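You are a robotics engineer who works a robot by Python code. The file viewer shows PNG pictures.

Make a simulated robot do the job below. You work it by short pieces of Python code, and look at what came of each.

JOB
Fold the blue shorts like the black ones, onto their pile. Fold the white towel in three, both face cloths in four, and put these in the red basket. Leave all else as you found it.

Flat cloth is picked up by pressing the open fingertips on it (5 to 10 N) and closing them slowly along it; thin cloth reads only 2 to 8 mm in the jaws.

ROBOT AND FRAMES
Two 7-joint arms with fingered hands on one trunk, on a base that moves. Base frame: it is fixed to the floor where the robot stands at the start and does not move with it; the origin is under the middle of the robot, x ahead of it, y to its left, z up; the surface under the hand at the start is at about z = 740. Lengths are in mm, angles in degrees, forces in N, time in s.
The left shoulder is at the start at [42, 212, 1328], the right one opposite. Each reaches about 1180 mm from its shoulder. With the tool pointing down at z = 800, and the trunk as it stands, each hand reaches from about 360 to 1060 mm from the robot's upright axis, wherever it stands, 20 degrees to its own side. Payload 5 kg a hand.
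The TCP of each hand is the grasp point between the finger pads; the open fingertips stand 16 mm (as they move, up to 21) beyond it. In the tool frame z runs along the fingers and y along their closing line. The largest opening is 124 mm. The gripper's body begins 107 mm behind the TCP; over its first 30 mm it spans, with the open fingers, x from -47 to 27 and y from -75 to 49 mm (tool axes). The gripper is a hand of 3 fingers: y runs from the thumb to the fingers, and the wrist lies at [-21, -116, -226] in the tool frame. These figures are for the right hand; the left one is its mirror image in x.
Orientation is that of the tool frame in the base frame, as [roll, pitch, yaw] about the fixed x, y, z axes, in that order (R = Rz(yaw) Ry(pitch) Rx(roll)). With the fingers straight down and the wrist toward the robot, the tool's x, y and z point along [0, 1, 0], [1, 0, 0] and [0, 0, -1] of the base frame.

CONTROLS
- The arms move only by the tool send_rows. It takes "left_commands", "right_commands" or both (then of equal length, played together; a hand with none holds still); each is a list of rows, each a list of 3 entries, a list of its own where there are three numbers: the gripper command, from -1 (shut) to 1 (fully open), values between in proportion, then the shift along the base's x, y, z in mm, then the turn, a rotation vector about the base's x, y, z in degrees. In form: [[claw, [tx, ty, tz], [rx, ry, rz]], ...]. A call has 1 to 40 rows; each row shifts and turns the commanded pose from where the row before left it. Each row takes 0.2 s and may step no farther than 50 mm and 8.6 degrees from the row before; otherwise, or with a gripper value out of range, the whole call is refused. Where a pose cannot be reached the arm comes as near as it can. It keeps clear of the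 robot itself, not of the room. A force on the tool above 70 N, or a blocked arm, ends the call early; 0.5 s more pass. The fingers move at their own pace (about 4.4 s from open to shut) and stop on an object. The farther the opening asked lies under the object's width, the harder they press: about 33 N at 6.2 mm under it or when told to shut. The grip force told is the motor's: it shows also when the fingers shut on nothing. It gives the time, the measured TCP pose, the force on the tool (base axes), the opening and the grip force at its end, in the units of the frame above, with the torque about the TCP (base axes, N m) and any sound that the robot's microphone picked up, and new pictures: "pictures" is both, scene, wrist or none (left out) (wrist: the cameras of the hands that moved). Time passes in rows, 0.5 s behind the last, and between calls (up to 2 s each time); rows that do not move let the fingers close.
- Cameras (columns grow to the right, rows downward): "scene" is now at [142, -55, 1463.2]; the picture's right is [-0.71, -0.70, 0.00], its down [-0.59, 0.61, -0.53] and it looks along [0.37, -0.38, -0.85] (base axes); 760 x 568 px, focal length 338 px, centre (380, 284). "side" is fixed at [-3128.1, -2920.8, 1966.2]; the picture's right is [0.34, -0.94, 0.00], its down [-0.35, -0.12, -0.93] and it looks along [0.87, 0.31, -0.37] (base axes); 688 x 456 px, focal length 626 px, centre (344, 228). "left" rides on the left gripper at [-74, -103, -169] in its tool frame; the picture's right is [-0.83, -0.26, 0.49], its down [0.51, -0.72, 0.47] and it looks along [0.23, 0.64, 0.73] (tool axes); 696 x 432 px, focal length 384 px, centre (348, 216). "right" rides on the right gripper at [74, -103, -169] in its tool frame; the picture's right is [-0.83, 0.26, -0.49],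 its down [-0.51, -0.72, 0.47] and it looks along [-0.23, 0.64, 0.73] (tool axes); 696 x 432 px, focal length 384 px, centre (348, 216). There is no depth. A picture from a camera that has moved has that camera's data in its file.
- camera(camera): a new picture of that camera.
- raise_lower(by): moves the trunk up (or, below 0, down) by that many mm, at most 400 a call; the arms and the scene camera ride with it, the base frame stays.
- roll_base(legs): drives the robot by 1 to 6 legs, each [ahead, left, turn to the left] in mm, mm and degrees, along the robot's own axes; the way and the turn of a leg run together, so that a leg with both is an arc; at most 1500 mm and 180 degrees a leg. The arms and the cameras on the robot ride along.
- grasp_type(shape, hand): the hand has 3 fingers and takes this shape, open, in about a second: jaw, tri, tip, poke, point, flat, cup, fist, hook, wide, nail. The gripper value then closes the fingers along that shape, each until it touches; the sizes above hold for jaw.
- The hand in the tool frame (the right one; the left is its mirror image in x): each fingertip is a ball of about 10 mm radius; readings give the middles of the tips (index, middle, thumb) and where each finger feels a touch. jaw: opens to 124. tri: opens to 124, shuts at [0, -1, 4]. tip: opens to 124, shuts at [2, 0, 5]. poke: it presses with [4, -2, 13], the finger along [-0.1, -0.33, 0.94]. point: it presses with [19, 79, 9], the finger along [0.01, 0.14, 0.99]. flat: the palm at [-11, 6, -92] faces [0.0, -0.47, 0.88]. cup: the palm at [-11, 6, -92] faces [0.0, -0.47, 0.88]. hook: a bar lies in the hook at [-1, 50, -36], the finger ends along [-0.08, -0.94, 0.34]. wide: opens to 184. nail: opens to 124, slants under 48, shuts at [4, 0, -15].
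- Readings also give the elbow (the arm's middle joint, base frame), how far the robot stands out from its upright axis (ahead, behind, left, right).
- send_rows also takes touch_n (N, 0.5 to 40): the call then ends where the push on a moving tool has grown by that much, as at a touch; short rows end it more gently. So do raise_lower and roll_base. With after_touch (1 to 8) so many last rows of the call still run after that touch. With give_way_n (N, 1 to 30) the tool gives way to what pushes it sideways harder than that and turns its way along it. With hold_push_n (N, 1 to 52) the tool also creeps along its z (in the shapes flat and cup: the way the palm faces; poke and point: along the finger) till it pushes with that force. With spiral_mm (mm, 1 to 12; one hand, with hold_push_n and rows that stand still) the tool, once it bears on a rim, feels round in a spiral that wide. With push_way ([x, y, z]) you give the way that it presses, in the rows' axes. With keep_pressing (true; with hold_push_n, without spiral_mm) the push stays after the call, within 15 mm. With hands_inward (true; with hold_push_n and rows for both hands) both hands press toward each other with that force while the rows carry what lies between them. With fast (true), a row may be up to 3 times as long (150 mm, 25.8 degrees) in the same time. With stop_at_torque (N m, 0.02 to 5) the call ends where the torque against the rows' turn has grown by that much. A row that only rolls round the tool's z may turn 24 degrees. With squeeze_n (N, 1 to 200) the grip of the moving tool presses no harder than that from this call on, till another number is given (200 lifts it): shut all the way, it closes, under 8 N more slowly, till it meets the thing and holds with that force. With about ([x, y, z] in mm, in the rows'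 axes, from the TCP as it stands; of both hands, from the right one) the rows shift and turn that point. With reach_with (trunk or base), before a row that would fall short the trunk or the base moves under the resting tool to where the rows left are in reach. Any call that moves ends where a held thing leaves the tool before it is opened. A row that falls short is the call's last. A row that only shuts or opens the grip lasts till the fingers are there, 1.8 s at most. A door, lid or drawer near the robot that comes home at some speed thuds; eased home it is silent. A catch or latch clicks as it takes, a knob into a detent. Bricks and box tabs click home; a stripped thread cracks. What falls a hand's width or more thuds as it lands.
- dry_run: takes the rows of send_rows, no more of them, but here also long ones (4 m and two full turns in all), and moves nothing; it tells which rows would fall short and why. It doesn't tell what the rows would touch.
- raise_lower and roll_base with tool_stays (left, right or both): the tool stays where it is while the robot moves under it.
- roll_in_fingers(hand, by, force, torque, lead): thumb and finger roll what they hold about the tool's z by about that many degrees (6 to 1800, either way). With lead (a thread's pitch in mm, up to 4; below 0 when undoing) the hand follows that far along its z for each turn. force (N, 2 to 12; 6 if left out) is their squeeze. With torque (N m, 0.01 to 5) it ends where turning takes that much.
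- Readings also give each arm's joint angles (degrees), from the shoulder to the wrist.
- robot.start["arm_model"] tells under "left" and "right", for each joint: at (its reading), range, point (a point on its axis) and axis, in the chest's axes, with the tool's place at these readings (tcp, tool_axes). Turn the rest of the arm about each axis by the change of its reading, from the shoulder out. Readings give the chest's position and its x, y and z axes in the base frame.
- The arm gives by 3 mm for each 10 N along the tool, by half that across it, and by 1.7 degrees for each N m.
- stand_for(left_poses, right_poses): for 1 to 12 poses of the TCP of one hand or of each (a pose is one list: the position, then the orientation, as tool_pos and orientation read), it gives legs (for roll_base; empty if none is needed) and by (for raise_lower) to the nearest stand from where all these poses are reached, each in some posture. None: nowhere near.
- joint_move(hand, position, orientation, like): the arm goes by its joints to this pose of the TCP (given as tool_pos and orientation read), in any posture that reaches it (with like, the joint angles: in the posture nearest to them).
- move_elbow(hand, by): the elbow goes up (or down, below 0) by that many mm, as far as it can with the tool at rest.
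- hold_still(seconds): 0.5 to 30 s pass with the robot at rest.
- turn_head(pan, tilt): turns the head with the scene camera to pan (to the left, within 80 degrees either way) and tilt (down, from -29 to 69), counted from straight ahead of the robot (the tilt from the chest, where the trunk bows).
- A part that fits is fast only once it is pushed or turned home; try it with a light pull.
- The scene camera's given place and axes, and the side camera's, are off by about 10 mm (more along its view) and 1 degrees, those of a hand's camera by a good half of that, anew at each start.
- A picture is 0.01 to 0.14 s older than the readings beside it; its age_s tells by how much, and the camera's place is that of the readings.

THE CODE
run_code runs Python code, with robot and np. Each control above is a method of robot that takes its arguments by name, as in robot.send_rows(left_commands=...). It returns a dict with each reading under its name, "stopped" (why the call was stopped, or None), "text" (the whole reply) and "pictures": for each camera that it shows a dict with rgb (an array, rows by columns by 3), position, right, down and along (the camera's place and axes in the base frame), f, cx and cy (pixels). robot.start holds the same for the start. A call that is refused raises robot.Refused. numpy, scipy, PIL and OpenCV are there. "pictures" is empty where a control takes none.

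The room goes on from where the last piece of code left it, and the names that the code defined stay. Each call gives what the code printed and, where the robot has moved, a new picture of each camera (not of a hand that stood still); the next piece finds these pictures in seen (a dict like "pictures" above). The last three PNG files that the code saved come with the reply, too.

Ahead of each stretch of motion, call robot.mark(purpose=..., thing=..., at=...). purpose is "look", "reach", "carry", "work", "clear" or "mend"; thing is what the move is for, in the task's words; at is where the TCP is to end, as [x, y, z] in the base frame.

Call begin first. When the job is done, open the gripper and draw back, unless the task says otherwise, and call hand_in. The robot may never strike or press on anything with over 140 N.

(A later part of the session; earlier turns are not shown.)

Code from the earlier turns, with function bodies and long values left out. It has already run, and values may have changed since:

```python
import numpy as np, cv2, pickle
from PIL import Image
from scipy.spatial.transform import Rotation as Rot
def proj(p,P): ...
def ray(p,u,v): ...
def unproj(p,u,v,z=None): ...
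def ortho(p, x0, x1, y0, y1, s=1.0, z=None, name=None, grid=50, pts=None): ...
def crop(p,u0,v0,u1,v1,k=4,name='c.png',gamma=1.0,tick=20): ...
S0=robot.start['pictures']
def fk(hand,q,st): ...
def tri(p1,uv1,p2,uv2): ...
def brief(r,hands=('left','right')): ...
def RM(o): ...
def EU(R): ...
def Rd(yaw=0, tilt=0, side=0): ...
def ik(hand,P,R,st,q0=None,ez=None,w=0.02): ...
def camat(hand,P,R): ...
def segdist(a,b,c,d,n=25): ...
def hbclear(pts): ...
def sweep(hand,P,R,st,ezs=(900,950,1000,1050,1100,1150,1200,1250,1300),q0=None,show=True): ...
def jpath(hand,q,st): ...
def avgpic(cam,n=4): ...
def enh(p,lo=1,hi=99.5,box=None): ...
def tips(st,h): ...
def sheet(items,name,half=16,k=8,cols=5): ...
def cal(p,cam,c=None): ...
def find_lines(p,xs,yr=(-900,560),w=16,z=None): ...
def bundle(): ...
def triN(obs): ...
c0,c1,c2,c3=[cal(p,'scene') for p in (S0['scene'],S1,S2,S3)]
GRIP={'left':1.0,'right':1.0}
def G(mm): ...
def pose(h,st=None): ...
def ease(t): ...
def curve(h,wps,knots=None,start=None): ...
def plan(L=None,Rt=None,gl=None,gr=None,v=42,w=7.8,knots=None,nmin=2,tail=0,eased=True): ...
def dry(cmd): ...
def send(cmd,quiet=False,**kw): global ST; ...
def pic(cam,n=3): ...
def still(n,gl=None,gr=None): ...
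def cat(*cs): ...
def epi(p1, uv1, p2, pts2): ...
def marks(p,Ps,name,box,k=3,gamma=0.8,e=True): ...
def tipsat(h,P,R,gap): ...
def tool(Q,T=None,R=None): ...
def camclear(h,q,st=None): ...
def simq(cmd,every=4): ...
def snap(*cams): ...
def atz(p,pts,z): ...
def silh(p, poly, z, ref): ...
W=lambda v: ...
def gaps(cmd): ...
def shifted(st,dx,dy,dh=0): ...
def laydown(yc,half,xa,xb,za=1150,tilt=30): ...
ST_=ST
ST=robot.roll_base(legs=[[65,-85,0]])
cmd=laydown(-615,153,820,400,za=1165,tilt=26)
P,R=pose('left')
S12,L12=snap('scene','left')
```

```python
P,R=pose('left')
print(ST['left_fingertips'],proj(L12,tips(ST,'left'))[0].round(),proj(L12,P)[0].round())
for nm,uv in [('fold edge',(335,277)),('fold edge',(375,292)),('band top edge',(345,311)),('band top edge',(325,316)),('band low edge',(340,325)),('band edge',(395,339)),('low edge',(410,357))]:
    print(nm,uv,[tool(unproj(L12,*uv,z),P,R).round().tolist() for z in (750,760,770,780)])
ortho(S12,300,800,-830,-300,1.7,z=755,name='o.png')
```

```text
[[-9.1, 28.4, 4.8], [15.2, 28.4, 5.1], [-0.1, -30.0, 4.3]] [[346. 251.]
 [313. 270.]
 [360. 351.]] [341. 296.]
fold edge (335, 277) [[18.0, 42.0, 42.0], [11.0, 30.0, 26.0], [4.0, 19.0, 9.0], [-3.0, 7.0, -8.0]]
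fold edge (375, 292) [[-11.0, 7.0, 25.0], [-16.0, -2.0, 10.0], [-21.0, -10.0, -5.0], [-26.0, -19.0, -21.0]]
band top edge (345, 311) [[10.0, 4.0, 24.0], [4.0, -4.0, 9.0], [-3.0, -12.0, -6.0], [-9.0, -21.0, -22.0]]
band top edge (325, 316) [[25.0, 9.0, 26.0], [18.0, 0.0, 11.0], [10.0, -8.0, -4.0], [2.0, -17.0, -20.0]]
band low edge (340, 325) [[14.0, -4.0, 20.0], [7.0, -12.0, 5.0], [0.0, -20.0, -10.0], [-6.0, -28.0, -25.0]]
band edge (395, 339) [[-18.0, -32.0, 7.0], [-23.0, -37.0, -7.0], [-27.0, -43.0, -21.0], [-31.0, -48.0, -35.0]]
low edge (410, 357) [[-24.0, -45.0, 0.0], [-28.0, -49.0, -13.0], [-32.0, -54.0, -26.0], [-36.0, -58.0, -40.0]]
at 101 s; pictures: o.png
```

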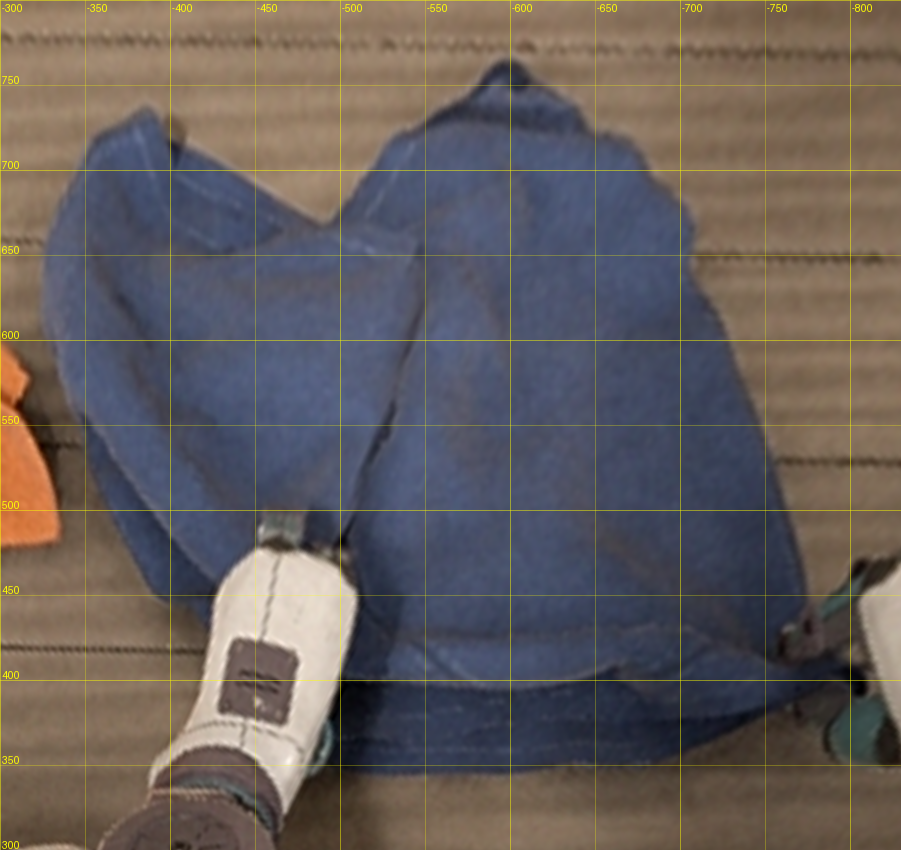

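```python
robot.mark(purpose='mend',thing='blue shorts',at=[418,-808,772])
P,R=pose('right')
send(plan(Rt=[(P+[18,-40,0],R)],v=12))
S12,L12=snap('scene','left')
crop(enh(L12),230,120,600,400,3,'c1.png',gamma=0.7)
```

```text
t 101.9 stopped: None | base [-134.1, -362.7, -0.0] chest [-110.3, -362.2, 1332.9]
  right pos [418.1, -808.2, 772.0] ori [154.2, -0.2, 99.9] F [-0.2, 0.9, -0.1] gap 0.0 gf 33.2 elb [-196.9, -944.9, 1042.1] q [-9.3, 50.8, 2.0, 109.9, 31.9, -15.6, 16.0]
  > right joints allow a turn about the tool's z of: [100.0, -30.0]
at 102 s; pictures: scene, right, side, c1.png
```

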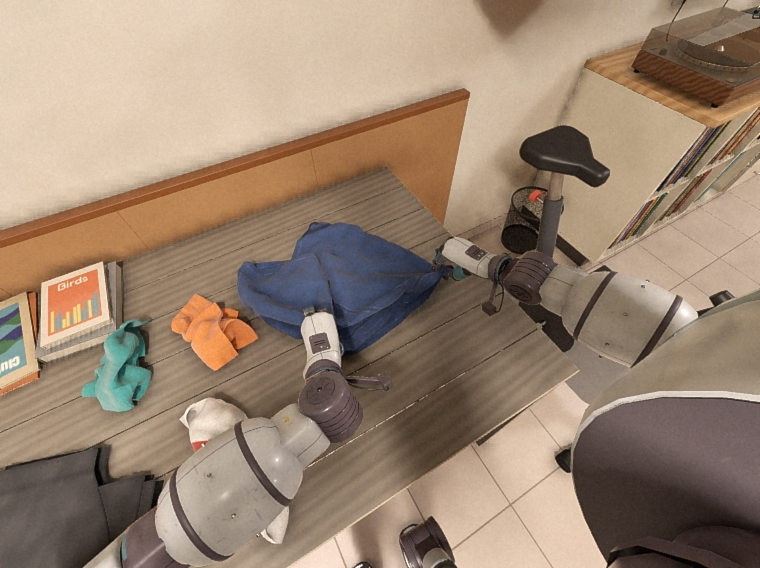

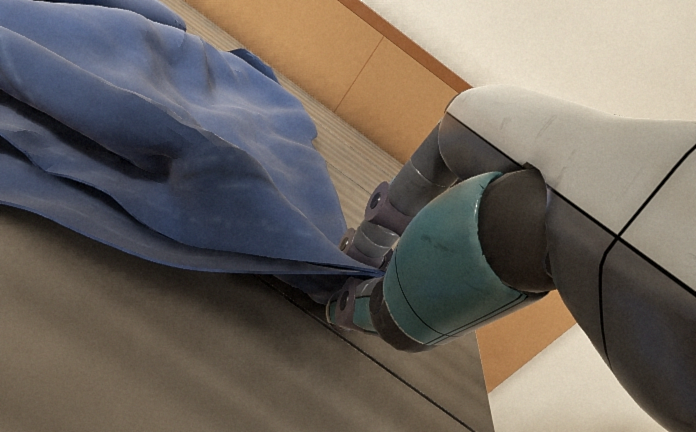

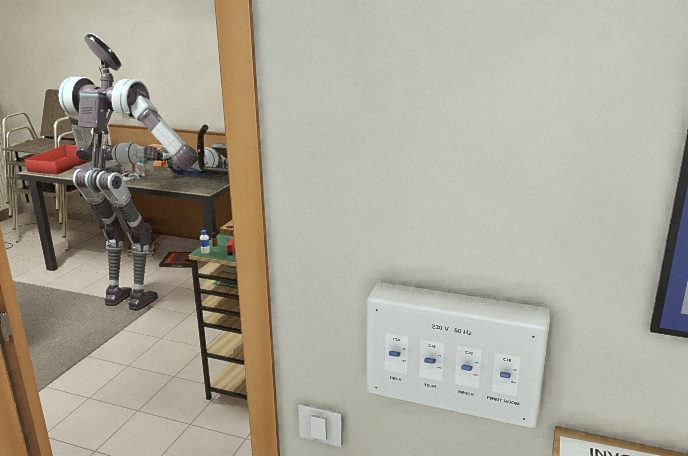

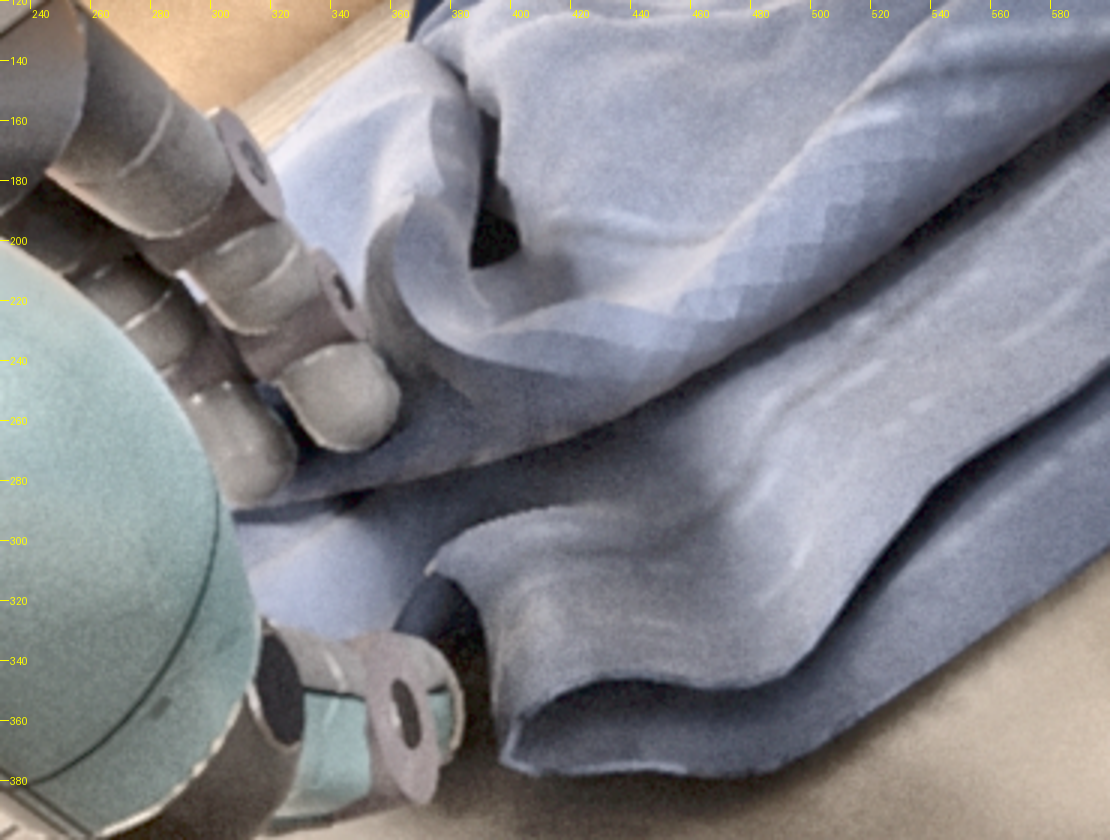

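```python
A12,=snap('right')
for nm,uv,z in [('corner',(398,374),742),('low edge',(480,377),740),('low edge',(590,308),742),('top edge',(440,346),750),('top edge',(490,345),745),('band end',(373,310),755),('band end',(373,310),765),('fold',(350,285),750),('fold',(420,266),752),('fold',(500,220),755)]:
    print(nm,unproj(L12,*uv,z).round())
print(tips(ST,'left').round())
ortho(S12,300,560,-640,-380,3,z=745,name='o.png')
```

```text
corner [ 360. -474.  742.]
low edge [ 337. -505.  740.]
low edge [ 334. -556.  742.]
top edge [ 352. -499.  750.]
top edge [ 343. -516.  745.]
band end [ 395. -478.  755.]
band end [ 381. -480.  765.]
fold [ 438. -468.  750.]
fold [ 408. -512.  752.]
fold [ 397. -560.  755.]
[[ 425. -481.  777.]
 [ 431. -458.  777.]
 [ 377. -463.  753.]]
at 102 s; pictures: o.png
```

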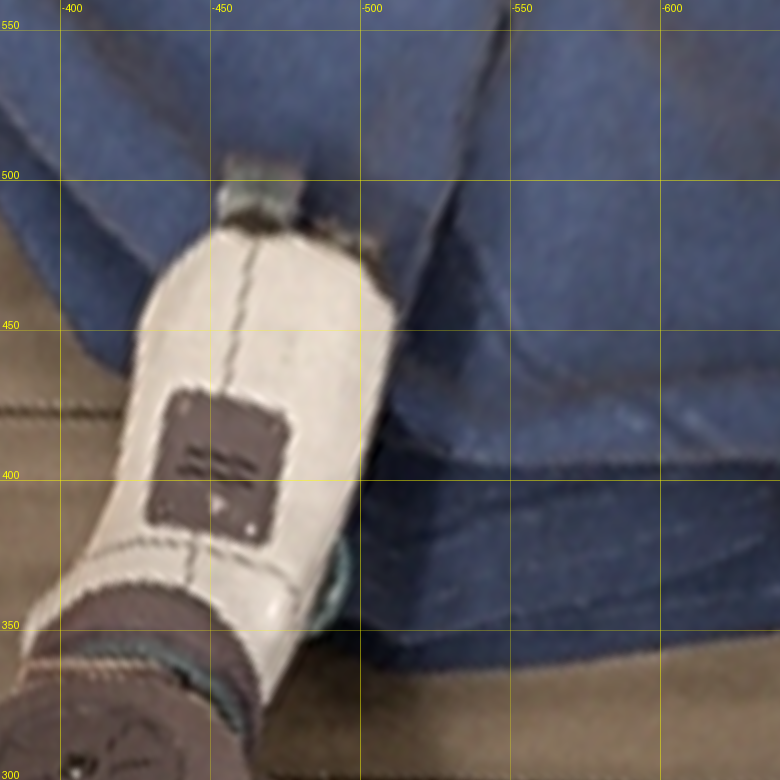

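```python
def press_shut(hands,push=6,n=4):
    global ST
    c={h+'_commands':[[GRIP[h],[0,0,0],[0,0,0]]]*n+[[-1,[0,0,0],[0,0,0]]]*4 for h in hands}
    ST=robot.send_rows(**c,hold_push_n=push)
    for h in hands: GRIP[h]=-1
    brief(ST,hands)
    for h in hands: print('  tips',ST[h+'_fingertips'])
robot.mark(purpose='mend',thing='blue shorts',at=[358,-495,753])
P,R=pose('left');Rg=Rd(-22,3)
send(plan(L=[(P+[-22,2,14],Rd(-14,18)),((356,-490,784),Rg),((358,-495,760),Rg)],v=16,w=6))
L13,=snap('left')
press_shut(['left'])
L14,=snap('left')
I1=crop(enh(L13),230,180,520,420,2,'c1.png',gamma=0.7);I2=crop(enh(L14),230,180,520,420,2,'c1.png',gamma=0.7)
def side_by(ims,name):
    I=Image.new('RGB',(sum(i.width for i in ims),max(i.height for i in ims)));x_=0
    for i in ims:I.paste(i,(x_,0));x_+=i.width
    I.save(name)
side_by([I1,I2],'c1.png')
```

```text
t 103.8 stopped: None | base [-134.2, -362.7, -0.0] chest [-110.9, -361.9, 1333.2]
  left pos [357.6, -495.3, 760.7] ori [176.9, -0.2, 68.0] F [-0.1, -0.1, 0.4] gap 37.0 gf 0.0 elb [169.0, 6.9, 956.0] q [51.6, 23.4, -79.1, 114.5, 2.9, -77.3, 62.5]
  > left joints allow a turn about the tool's z of: [250.0, -100.0]
t 107.4 stopped: None | base [-134.2, -362.7, -0.0] chest [-111.1, -361.9, 1333.3]
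  left pos [358.0, -496.0, 756.3] ori [176.7, -0.1, 67.9] F [-0.8, 0.2, 6.2] gap 0.0 gf 32.8 elb [166.0, 7.0, 954.0] q [51.3, 23.4, -79.1, 114.0, 2.4, -76.5, 62.5]
  > left joints allow a turn about the tool's z of: [250.0, -100.0]
  > left_touch [None, None, [-3.1, -16.5, 16.5]]
  tips [[-9.3, 5.5, 6.3], [17.1, 1.5, 4.3], [0.7, -11.8, 3.7]]
at 107 s; pictures: scene, left, side, c1.png
```

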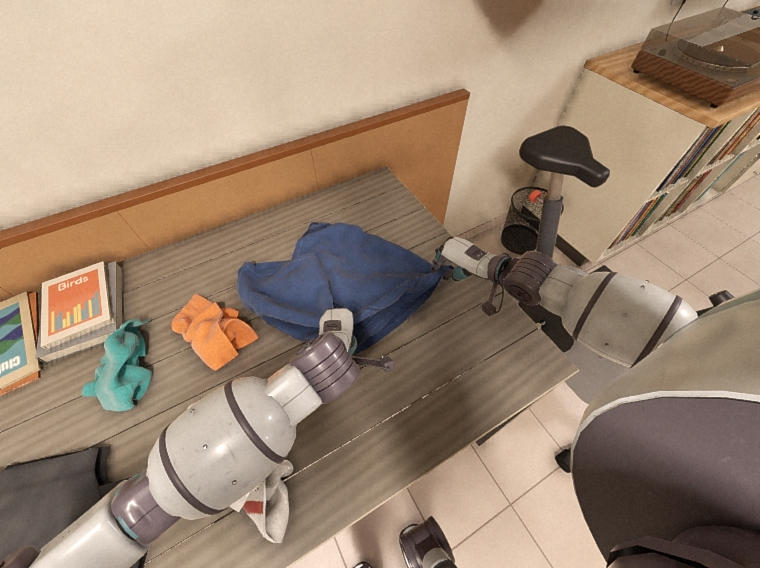

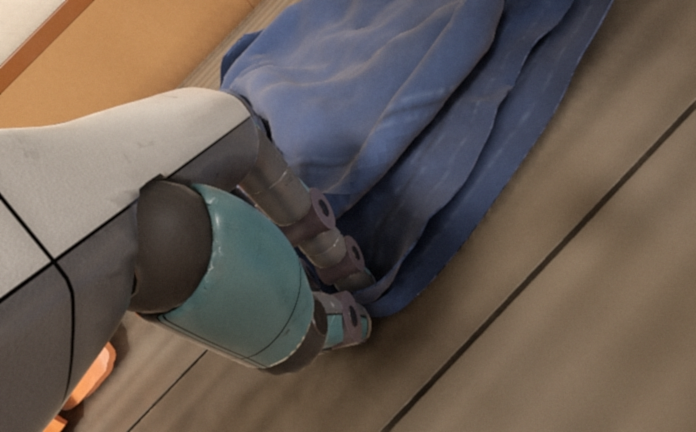

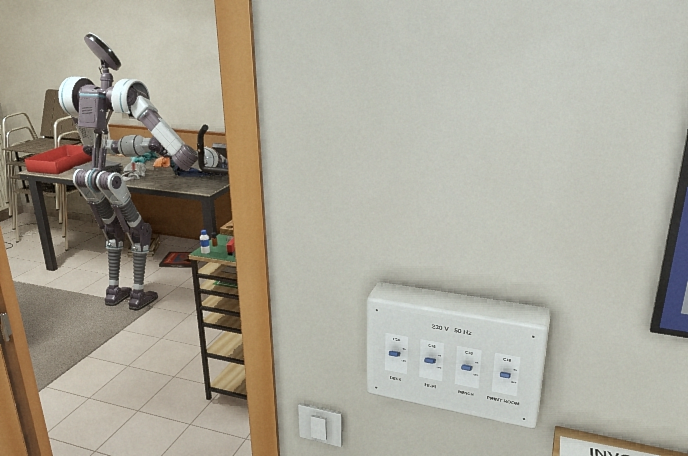

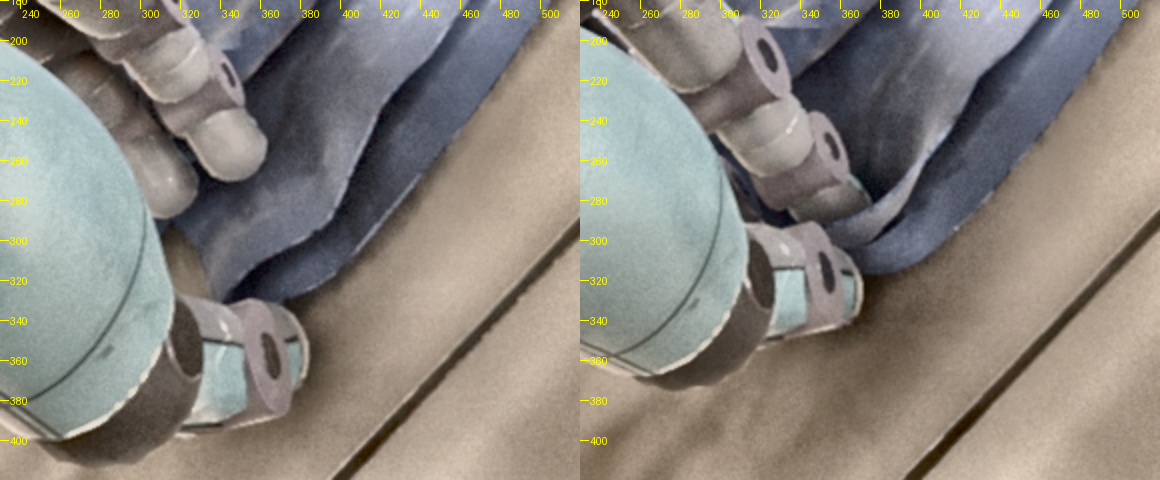

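```python
robot.mark(purpose='mend',thing='blue shorts',at=[760,-455,1220])
cmd=plan(L=[((420,-475,880),Rd(-15,15)),((740,-452,1220),Rd(-10,35))],Rt=[((450,-797,885),Rd(10,26)),((740,-780,1220),Rd(10,35))],knots=[0,.25,1],v=40,tail=3)
print(gaps(cmd));send(cmd)
S15,=snap('scene');crop(enh(S15),150,20,440,290,3,'c1.png',gamma=0.7)
```

```text
[318. 318. 319. 320. 321. 323. 323. 324. 325. 325. 326. 327. 327. 328.
 328. 328. 329. 328. 328. 328. 328. 328. 328. 328. 328.]
t 109.9 stopped: stopped in row 6 (right hand): the arm was blocked (forearm on something outside); the commanded pose is now the measured one | base [-134.4, -365.8, -0.0] chest [-110.7, -359.8, 1332.7]
  left pos [383.8, -482.8, 814.2] ori [171.2, 0.0, 71.5] F [-0.1, -0.5, -0.4] gap 0.0 gf 33.3 elb [176.0, 17.1, 963.9] q [52.9, 24.6, -76.7, 118.9, -0.6, -80.3, 64.5]
  right pos [429.1, -800.2, 825.5] ori [154.1, 0.0, 99.9] F [-0.3, 0.7, 0.0] gap 0.0 gf 32.9 elb [-197.9, -940.0, 1035.9] q [-8.9, 49.5, 7.3, 115.0, 37.6, -23.1, 10.9]
  > left joints allow a turn about the tool's z of: [270.0, -100.0]
  > right joints allow a turn about the tool's z of: [110.0, -20.0]
  > the right forearm leant on something, up to 45 N
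  > hardest press of base, trunk or arm so far: 41 N
  > stops so far: 1
  > stopped in row 6 (right hand): the arm was blocked (forearm on something outside); the commanded pose is now the measured one
at 110 s; hardest press of base, trunk or arm so far: 41 N; pictures: scene, right, left, side, c1.png
```

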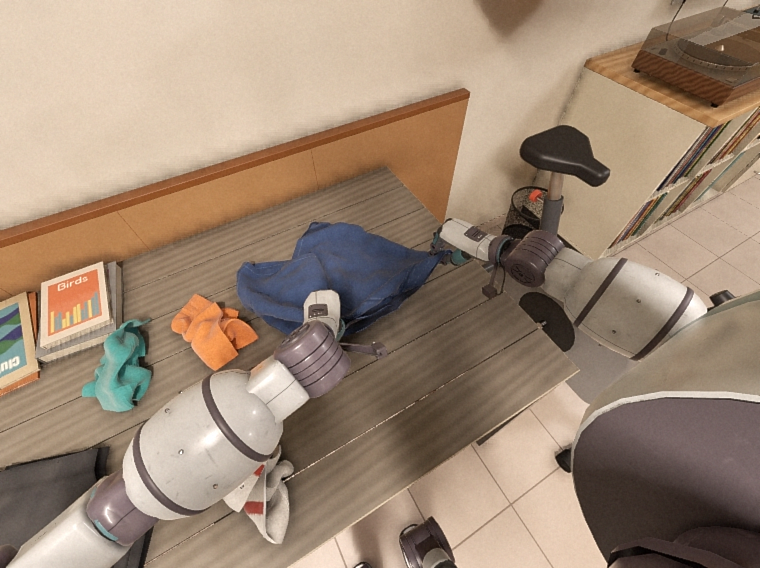

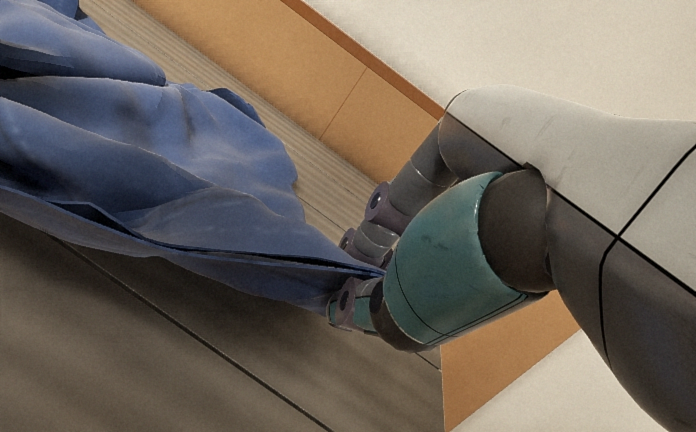

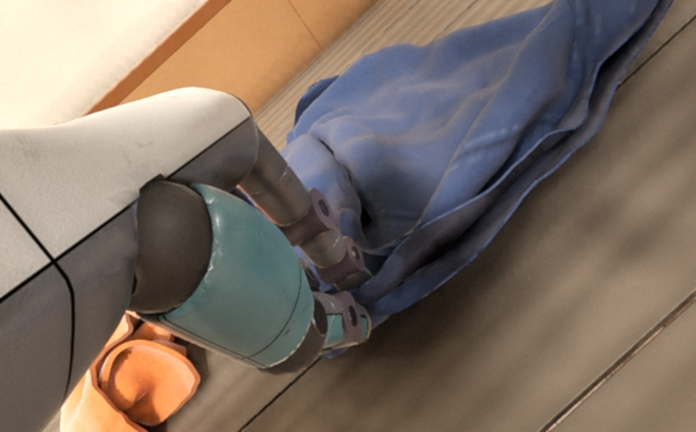

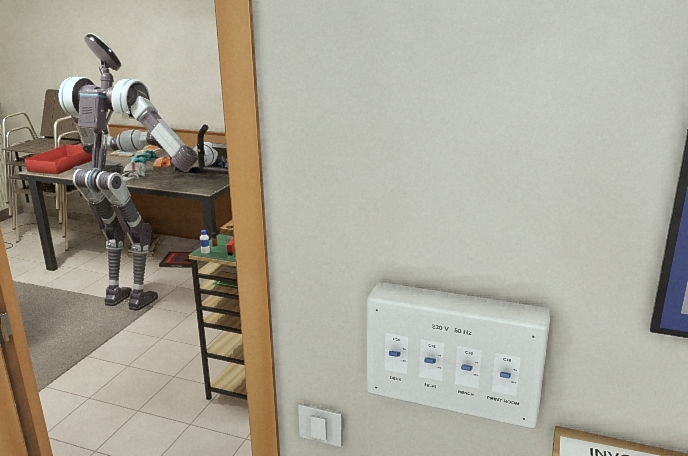

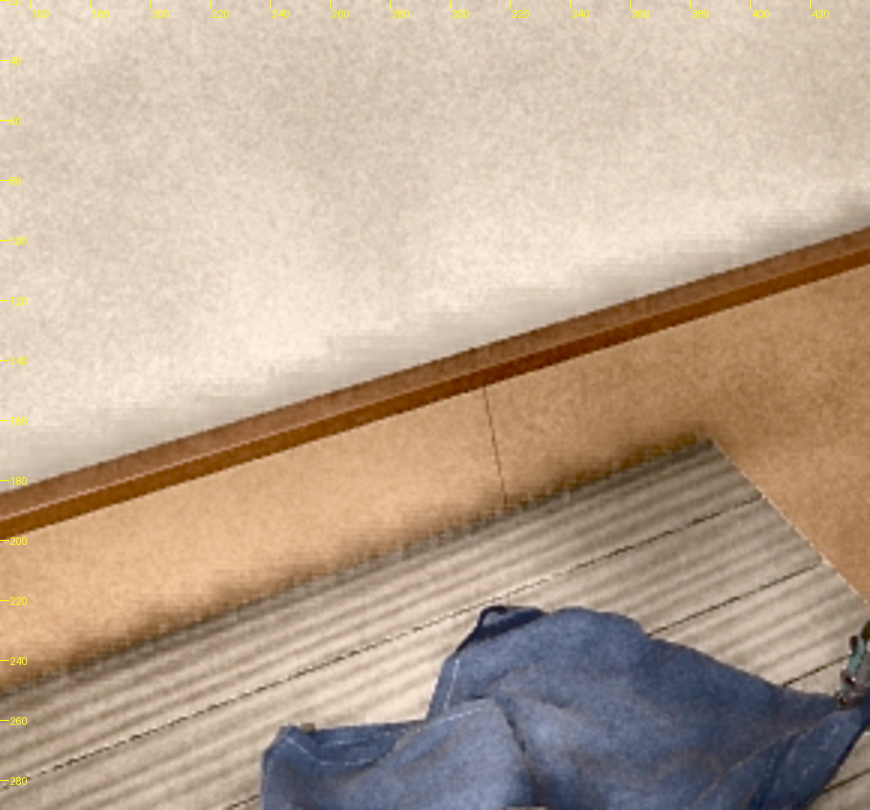

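```python
robot.mark(purpose='mend',thing='blue shorts',at=[429,-800,826])
HB=[(np.array([-95,-992,985.]),np.array([-75,-995,1180.])),(np.array([-95,-992,985.]),np.array([-95,-1400,965.]))]
ST=robot.move_elbow(hand='right',by=-105);brief(ST,['right'])
print(hbclear(fk('right',ST['right_joint angles'],ST)[2]))
sd=robot.camera(camera='side')['pictures']['side']
side_by([crop(S0['side'],185,110,235,185,7,'c1.png',tick=10),crop(sd,185,110,235,185,7,'c1.png',tick=10)],'c1.png')
S16,=snap('scene')
print([unproj(p,*uv,z).round() for p,uv,z in ((c3,(540,178),671),(S16,(536,195),671))])
```

```text
t 112.1 stopped: None | base [-134.4, -365.7, -0.1] chest [-110.3, -361.8, 1332.4]
  right pos [428.6, -801.5, 824.7] ori [154.2, -0.1, 100.1] F [-0.2, 0.6, -0.4] gap 0.0 gf 33.0 elb [-205.1, -812.1, 926.1] q [-2.6, 28.6, 19.0, 115.1, 51.9, -39.9, -20.7]
  > hardest press of base, trunk or arm so far: 41 N
  > stops so far: 1
172.94332026592008
[array([  562., -1352.,   671.]), array([  565., -1353.,   671.])]
at 112 s; hardest press of base, trunk or arm so far: 41 N; pictures: scene, side, c1.png
```

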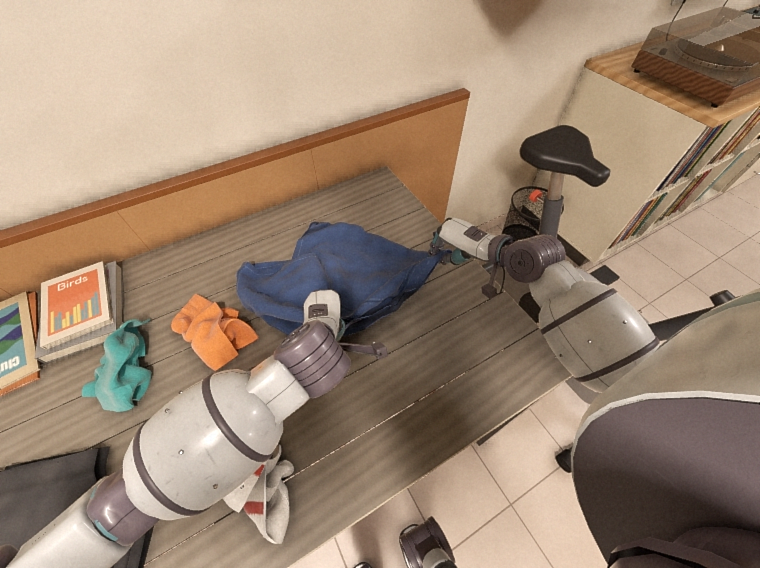

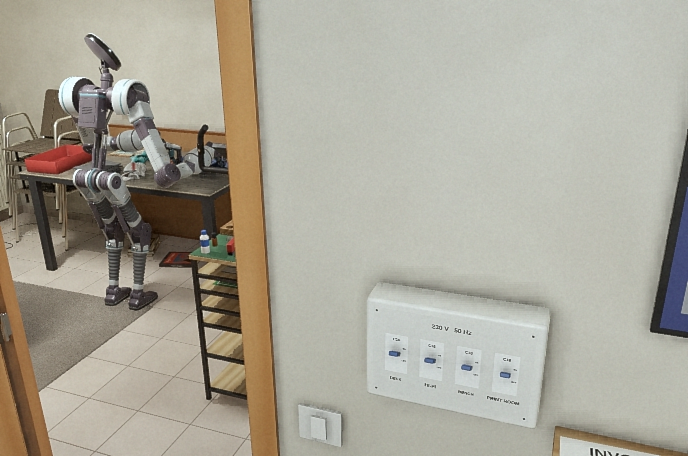

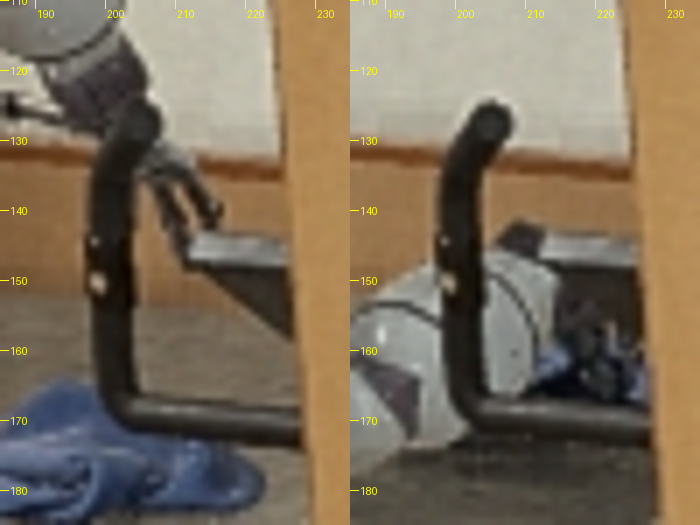

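```python
robot.mark(purpose='work',thing='blue shorts',at=[740,-442,1220])
cmd=plan(L=[((740,-432,1220),Rd(-10,35))],Rt=[((740,-760,1220),Rd(10,35))],v=40,tail=3)
simq({'right_commands':cmd['right_commands']},3)
def minhb(cmd):
    P,R=pose('right');q=np.array(ST['right_joint angles']);m=999
    for r_ in cmd['right_commands']:
        P=P+r_[1];R=Rot.from_rotvec(r_[2],degrees=True).as_matrix()@R
        q,e,an,pts=ik('right',P,R,ST,q0=q,w=0.05);m=min(m,hbclear(pts))
    return m
if minhb(cmd)>140:
    send(cmd)
    S15,=snap('scene');crop(enh(S15),150,20,440,290,3,'c1.png',gamma=0.7)
```

```text
right 2 [ 449. -799.  851.] [  0.  29.  19. 116.  50. -43. -18.] 0.0 elb [-182. -816.  922.] hb 173 cam 60
   right 5 [ 508. -791.  925.] [ 10.  31.  17. 116.  47. -49. -12.] 0.0 elb [-110. -828.  920.] hb 172 cam 58
   right 8 [ 573. -782. 1008.] [ 23.  33.  13. 114.  45. -56.  -7.] 0.0 elb [ -22. -840.  933.] hb 177 cam 57
   right 11 [ 639. -773. 1092.] [ 36.  34.   8. 110.  43. -61.  -4.] 0.0 elb [  68. -843.  963.] hb 222 cam 57
   right 14 [ 703. -765. 1173.] [ 50.  33.   3. 102.  42. -64.  -3.] 0.0 elb [ 152. -836. 1007.] hb 282 cam 57
   right 17 [ 738. -760. 1217.] [ 57.  32.   1.  98.  41. -64.  -4.] 0.0 elb [ 194. -828. 1037.] hb 307 cam 57
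   right 20 [ 740. -760. 1220.] [ 58.  32.   0.  97.  41. -65.  -4.] 0.0 elb [ 196. -828. 1039.] hb 308 cam 57
   right 21 [ 740. -760. 1220.] [ 58.  32.   0.  97.  41. -65.  -4.] 0.0 elb [ 196. -828. 1039.] hb 308 cam 57
t 116.9 stopped: None | base [-134.4, -365.7, -0.1] chest [-109.9, -361.6, 1332.2]
  left pos [740.2, -431.6, 1219.4] ori [145.2, 0.1, 79.8] F [-0.1, -0.9, -1.5] gap 0.0 gf 32.7 elb [336.0, -13.9, 1153.9] q [83.3, 20.2, -56.2, 99.0, 11.6, -70.8, 52.6]
  right pos [741.1, -760.3, 1219.0] ori [145.0, 0.1, 99.8] F [-0.1, 0.7, -1.3] gap 0.0 gf 33.6 elb [194.9, -831.1, 1040.0] q [57.9, 32.5, -0.3, 97.3, 40.8, -64.0, -3.1]
  > left joints allow a turn about the tool's z of: [220.0, -100.0]
  > right joints allow a turn about the tool's z of: [230.0, -180.0]
  > hardest press of base, trunk or arm so far: 41 N
  > stops so far: 1
at 117 s; hardest press of base, trunk or arm so far: 41 N; pictures: scene, right, left, side, c1.png
```

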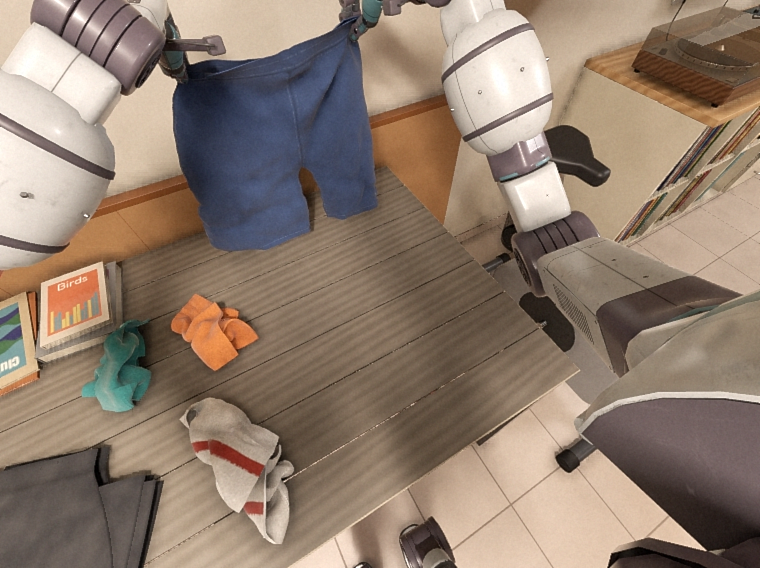

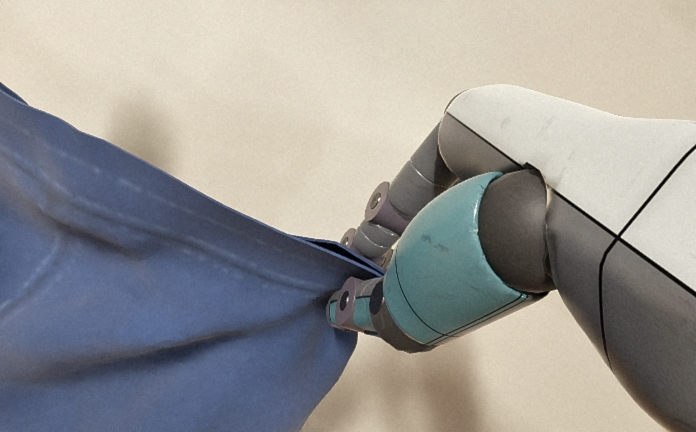

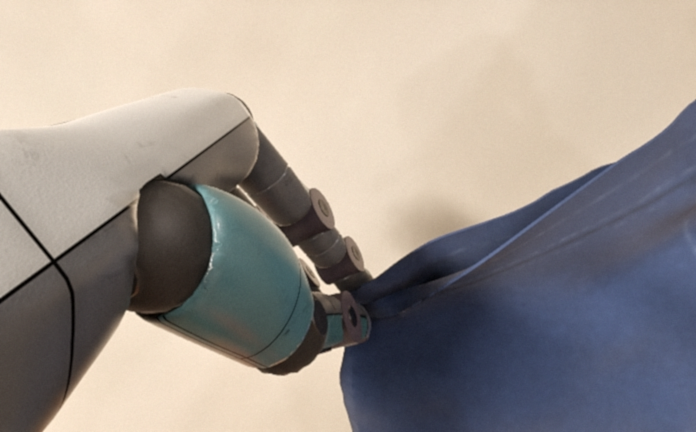

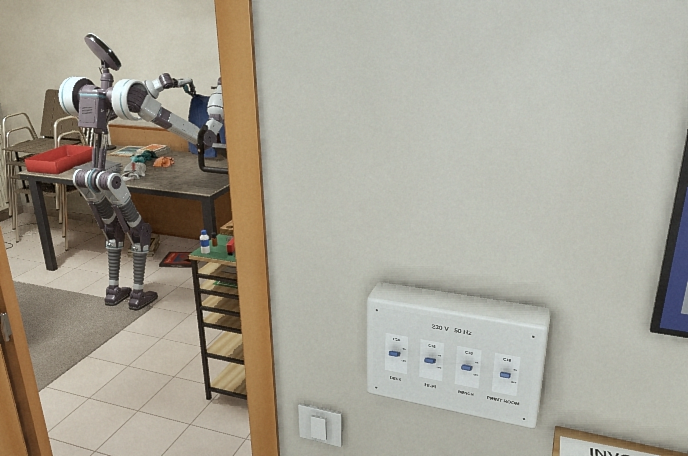

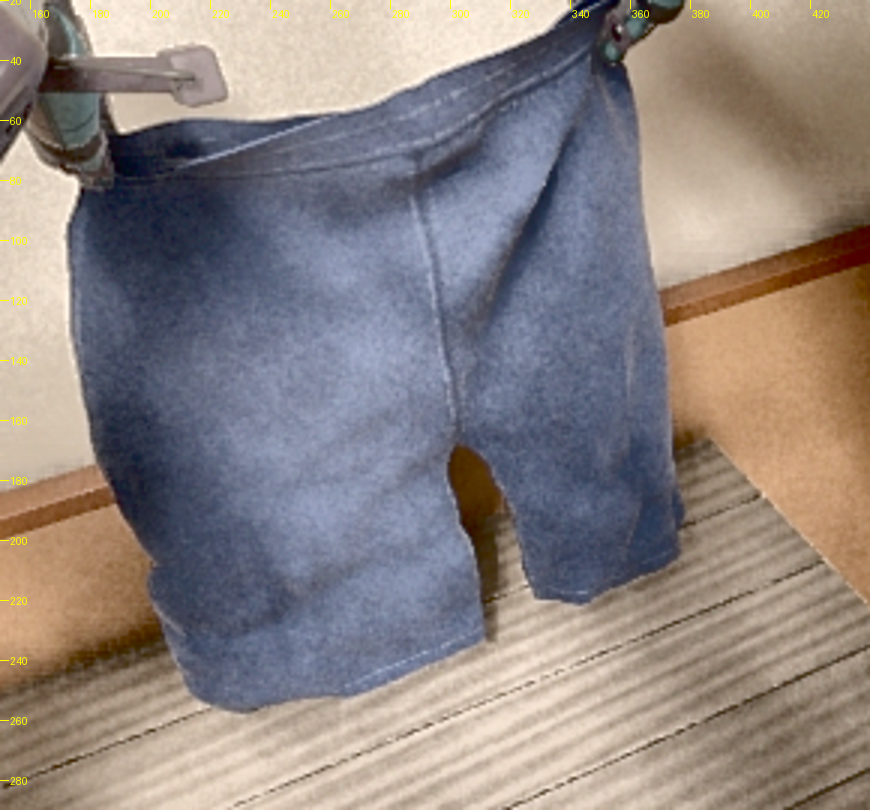

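```python
robot.mark(purpose='work',thing='blue shorts',at=[370,-440,765])
ST=robot.send_rows(left_commands=[[-1,[0,5,0],[0,0,0]]]*6,touch_n=1.5);brief(ST,['left'])
half=np.linalg.norm(pose('left')[0]-pose('right')[0])/2-1;print(half)
yc=-612
w=lambda s:[((815,yc+s*half,1172),Rd(-10*s,35)),((740,yc+s*half,1090),Rd(-10*s,33)),((450,yc+s*half,815),Rd(-10*s,22)),((375,yc+s*half,768),Rd(-10*s,20))]
cmd=plan(L=w(1),Rt=w(-1),v=36)
m=minhb(cmd);print(m)
if m>140:
    send(cmd)
    S11=pic('scene',2)
    ortho(S11,300,920,-940,-280,1.4,z=745,name='o.png')
```

```text
t 118.9 stopped: stopped in row 5 (left hand): the force on the tool changed by as much as was asked; the commanded pose now lies on the row's line, as far along as the tool got | base [-134.4, -365.8, -0.1] chest [-109.8, -362.2, 1332.2]
  left pos [740.1, -419.2, 1218.6] ori [145.2, 0.1, 79.8] F [-0.2, -1.4, -1.5] gap 0.0 gf 33.2 elb [333.2, -2.0, 1154.9] q [83.2, 21.7, -56.1, 99.8, 12.4, -70.3, 52.6]
  > left joints allow a turn about the tool's z of: [220.0, -100.0]
  > hardest press of base, trunk or arm so far: 41 N
  > stops so far: 1
  > stopped in row 5 (left hand): the force on the tool changed by as much as was asked; the commanded pose now lies on the row's line, as far along as the tool got
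169.8025321826348
174.81016181216884
t 126.0 stopped: None | base [-134.4, -365.7, -0.0] chest [-110.2, -361.5, 1332.2]
  left pos [374.2, -441.3, 769.1] ori [159.9, -0.4, 79.8] F [0.2, -0.7, -0.3] gap 0.0 gf 32.8 elb [95.9, 42.9, 929.0] q [41.8, 28.0, -76.3, 118.2, -24.1, -76.2, 73.3]
  right pos [374.2, -781.1, 769.4] ori [159.7, -0.1, 99.8] F [0.2, 0.6, 0.1] gap 0.0 gf 33.0 elb [-249.0, -814.9, 942.0] q [-9.2, 29.2, 16.0, 116.5, 46.7, -37.6, -16.3]
  > left joints allow a turn about the tool's z of: [110.0, -120.0]
  > right joints allow a turn about the tool's z of: [30.0, -210.0]
  > hardest press of base, trunk or arm so far: 41 N
  > stops so far: 1
at 126 s; hardest press of base, trunk or arm so far: 41 N; pictures: scene, right, left, side, o.png
```

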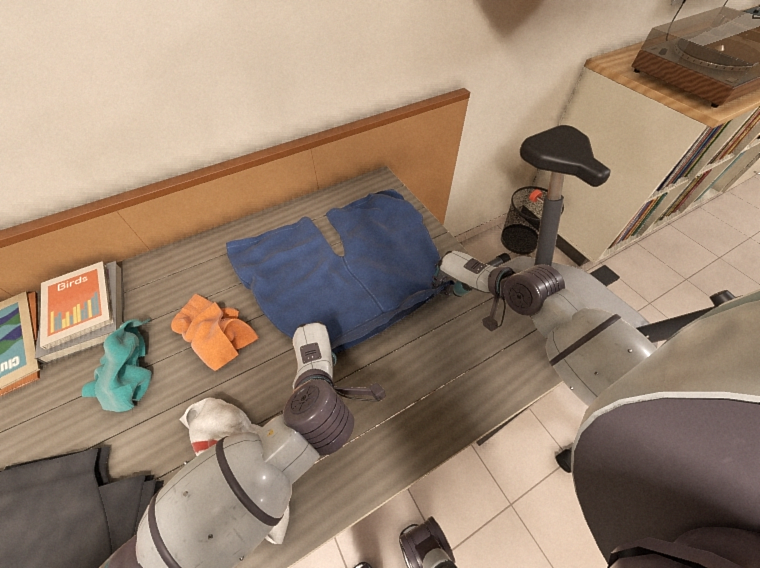

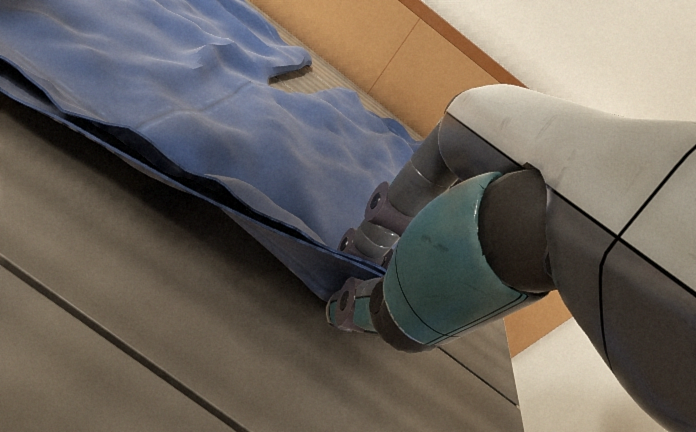

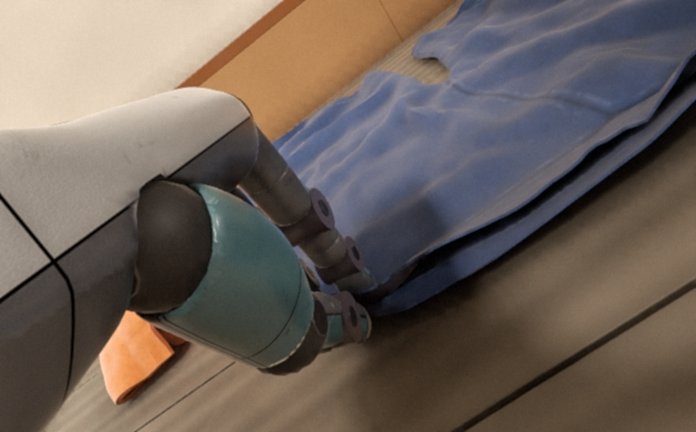

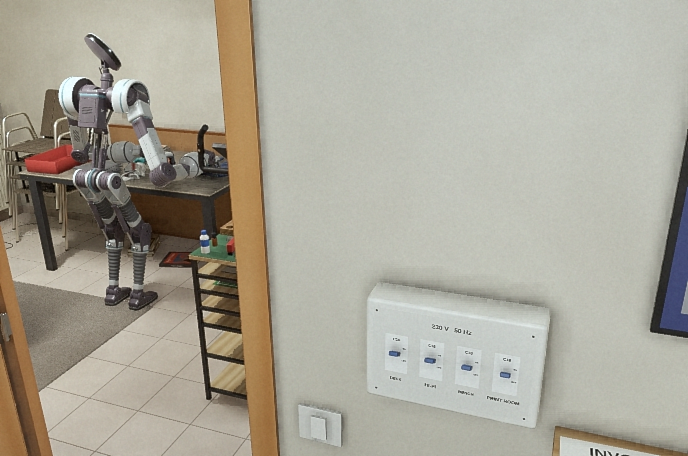

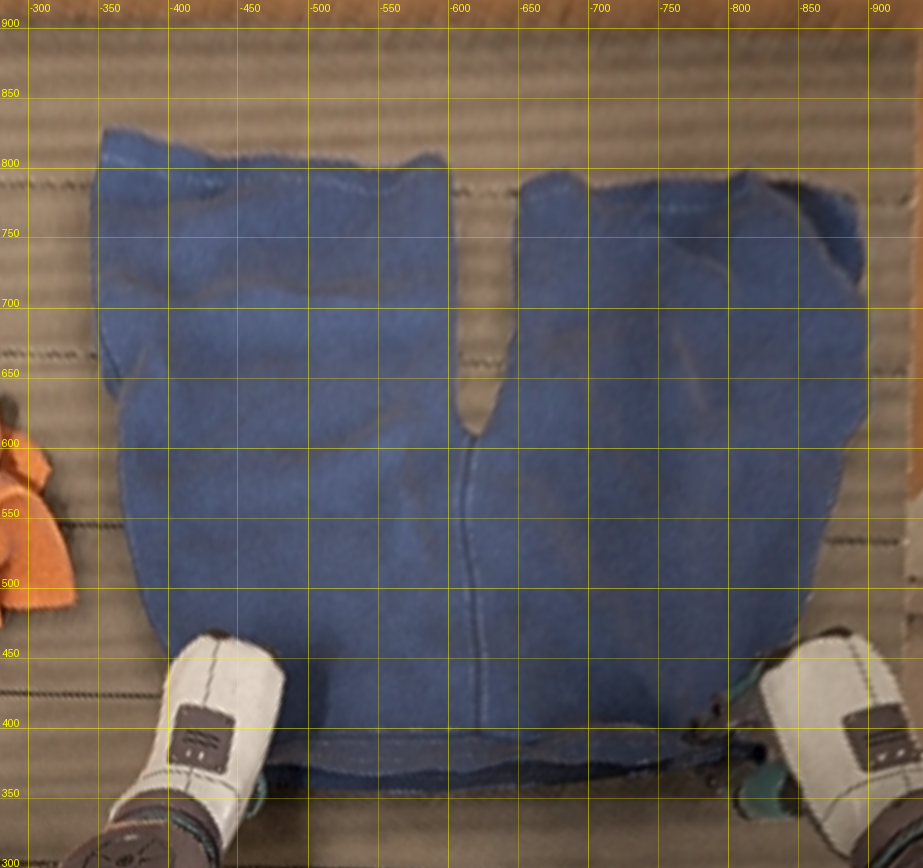

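```python
side_by([crop(enh(S11),215,222,285,292,8,'c1.png',gamma=0.7,tick=10),crop(enh(S11),360,178,430,248,8,'c1.png',gamma=0.7,tick=10)],'c1.png')
def reach(h,P,R,st=None,q0=None):
    st=st or ST;q,e,a,pts=ik(h,np.array(P,float),R,st,q0=q0,w=0.02)
    print('  ',h,np.round(P),q.round(),'err',round(e,1),round(a,1),'elb',pts[3].round(),'wr',pts[5].round(),'cam',camclear(h,q,st),'hb',round(hbclear(pts)));return q
for dx,dy in ((90,-30),(110,-70)):
    s2=shifted(ST,dx,dy);print(dx,dy)
    q0=[60,35,-20,60,60,-60,0]
    reach('right',(785,-368,755),Rd(65),s2,q0);reach('right',(785,-368,755),Rd(80,0,10),s2,q0);reach('right',(780,-870,775),Rd(80,0,30),s2,q0);reach('right',(780,-870,775),Rd(70,15,25),s2,q0)
    reach('left',(372,-441,768),Rd(-10,20),s2);q=reach('left',(372,-620,900),Rd(-80,0),s2);reach('left',(372,-795,770),Rd(-135,0),s2,q);reach('left',(372,-795,770),Rd(-110,-15),s2,q)
```

```text
90 -30
   right [ 785 -368  755] [ 63.  10. -42.  58.  60. -61. -44.] err 0.0 0.0 elb [ 354. -667. 1010.] wr [ 755. -482.  980.] cam 54 hb 414
   right [ 785 -368  755] [ 72.   1. -33.  32.  66. -76. -69.] err 0.0 0.0 elb [ 404. -594. 1070.] wr [ 824. -492.  973.] cam 18 hb 424
   right [ 780 -870  775] [ 82.  25. -38.   9.  78. -99. -92.] err 87.8 7.8 elb [ 408. -790. 1161.] wr [ 787. -963. 1009.] cam -23 hb 401
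   right [ 780 -870  775] [ 79.  28. -25.   9.  86. -96. -95.] err 76.6 6.9 elb [ 387. -819. 1145.] wr [  746. -1018.   979.] cam -16 hb 388
   left [ 372 -441  768] [ 35.  33. -80. 127. -32. -80.  76.] err 0.0 0.0 elb [131.  51. 927.] wr [ 193. -388.  940.] cam 59 hb 671
   left [ 372 -620  900] [ 66.  17. -77. 119.  46. -70.  12.] err 0.0 0.0 elb [ 355.  -72. 1023.] wr [ 373. -502. 1126.] cam 72 hb 668
   left [ 372 -795  770] [ 63. -11. -77.  70.  74. -74. -64.] err 0.0 0.0 elb [ 333. -307. 1005.] wr [ 469. -728.  996.] cam 23 hb 619
   left [ 372 -795  770] [ 68. -12. -86.  76.  58. -71. -25.] err 0.0 0.0 elb [ 354. -313. 1031.] wr [ 410. -752. 1018.] cam 55 hb 555
110 -70
   right [ 785 -368  755] [ 62.   9. -45.  61.  57. -61. -39.] err 0.0 0.0 elb [ 369. -697. 1003.] wr [ 755. -482.  980.] cam 55 hb 386
   right [ 785 -368  755] [ 69.   1. -36.  38.  66. -75. -63.] err 0.0 0.0 elb [ 410. -631. 1050.] wr [ 824. -492.  973.] cam 23 hb 392
   right [ 780 -870  775] [  81.   23.  -32.    9.   73. -100.  -91.] err 64.7 5.8 elb [ 432. -817. 1155.] wr [ 813. -977.  997.] cam -26 hb 379
   right [ 780 -870  775] [ 78.  26. -20.   9.  81. -97. -94.] err 52.4 4.7 elb [ 410. -846. 1138.] wr [  773. -1034.   965.] cam -19 hb 370
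   left [ 372 -441  768] [ 33.  39. -81. 130. -34. -78.  78.] err 0.0 0.0 elb [131.  51. 946.] wr [ 193. -388.  940.] cam 55 hb 671
   left [ 372 -620  900] [ 67.  23. -79. 124.  46. -69.  14.] err 0.0 0.0 elb [ 368.  -69. 1033.] wr [ 373. -502. 1126.] cam 76 hb 668
   left [ 372 -795  770] [ 63.  -5. -80.  79.  75. -73. -60.] err 0.0 0.0 elb [ 361. -299.  998.] wr [ 469. -728.  996.] cam 29 hb 619
   left [ 372 -795  770] [ 68.  -6. -89.  85.  58. -71. -21.] err 0.0 0.0 elb [ 385. -310. 1028.] wr [ 410. -752. 1018.] cam 57 hb 555
at 126 s; hardest press of base, trunk or arm so far: 41 N; pictures: c1.png
```

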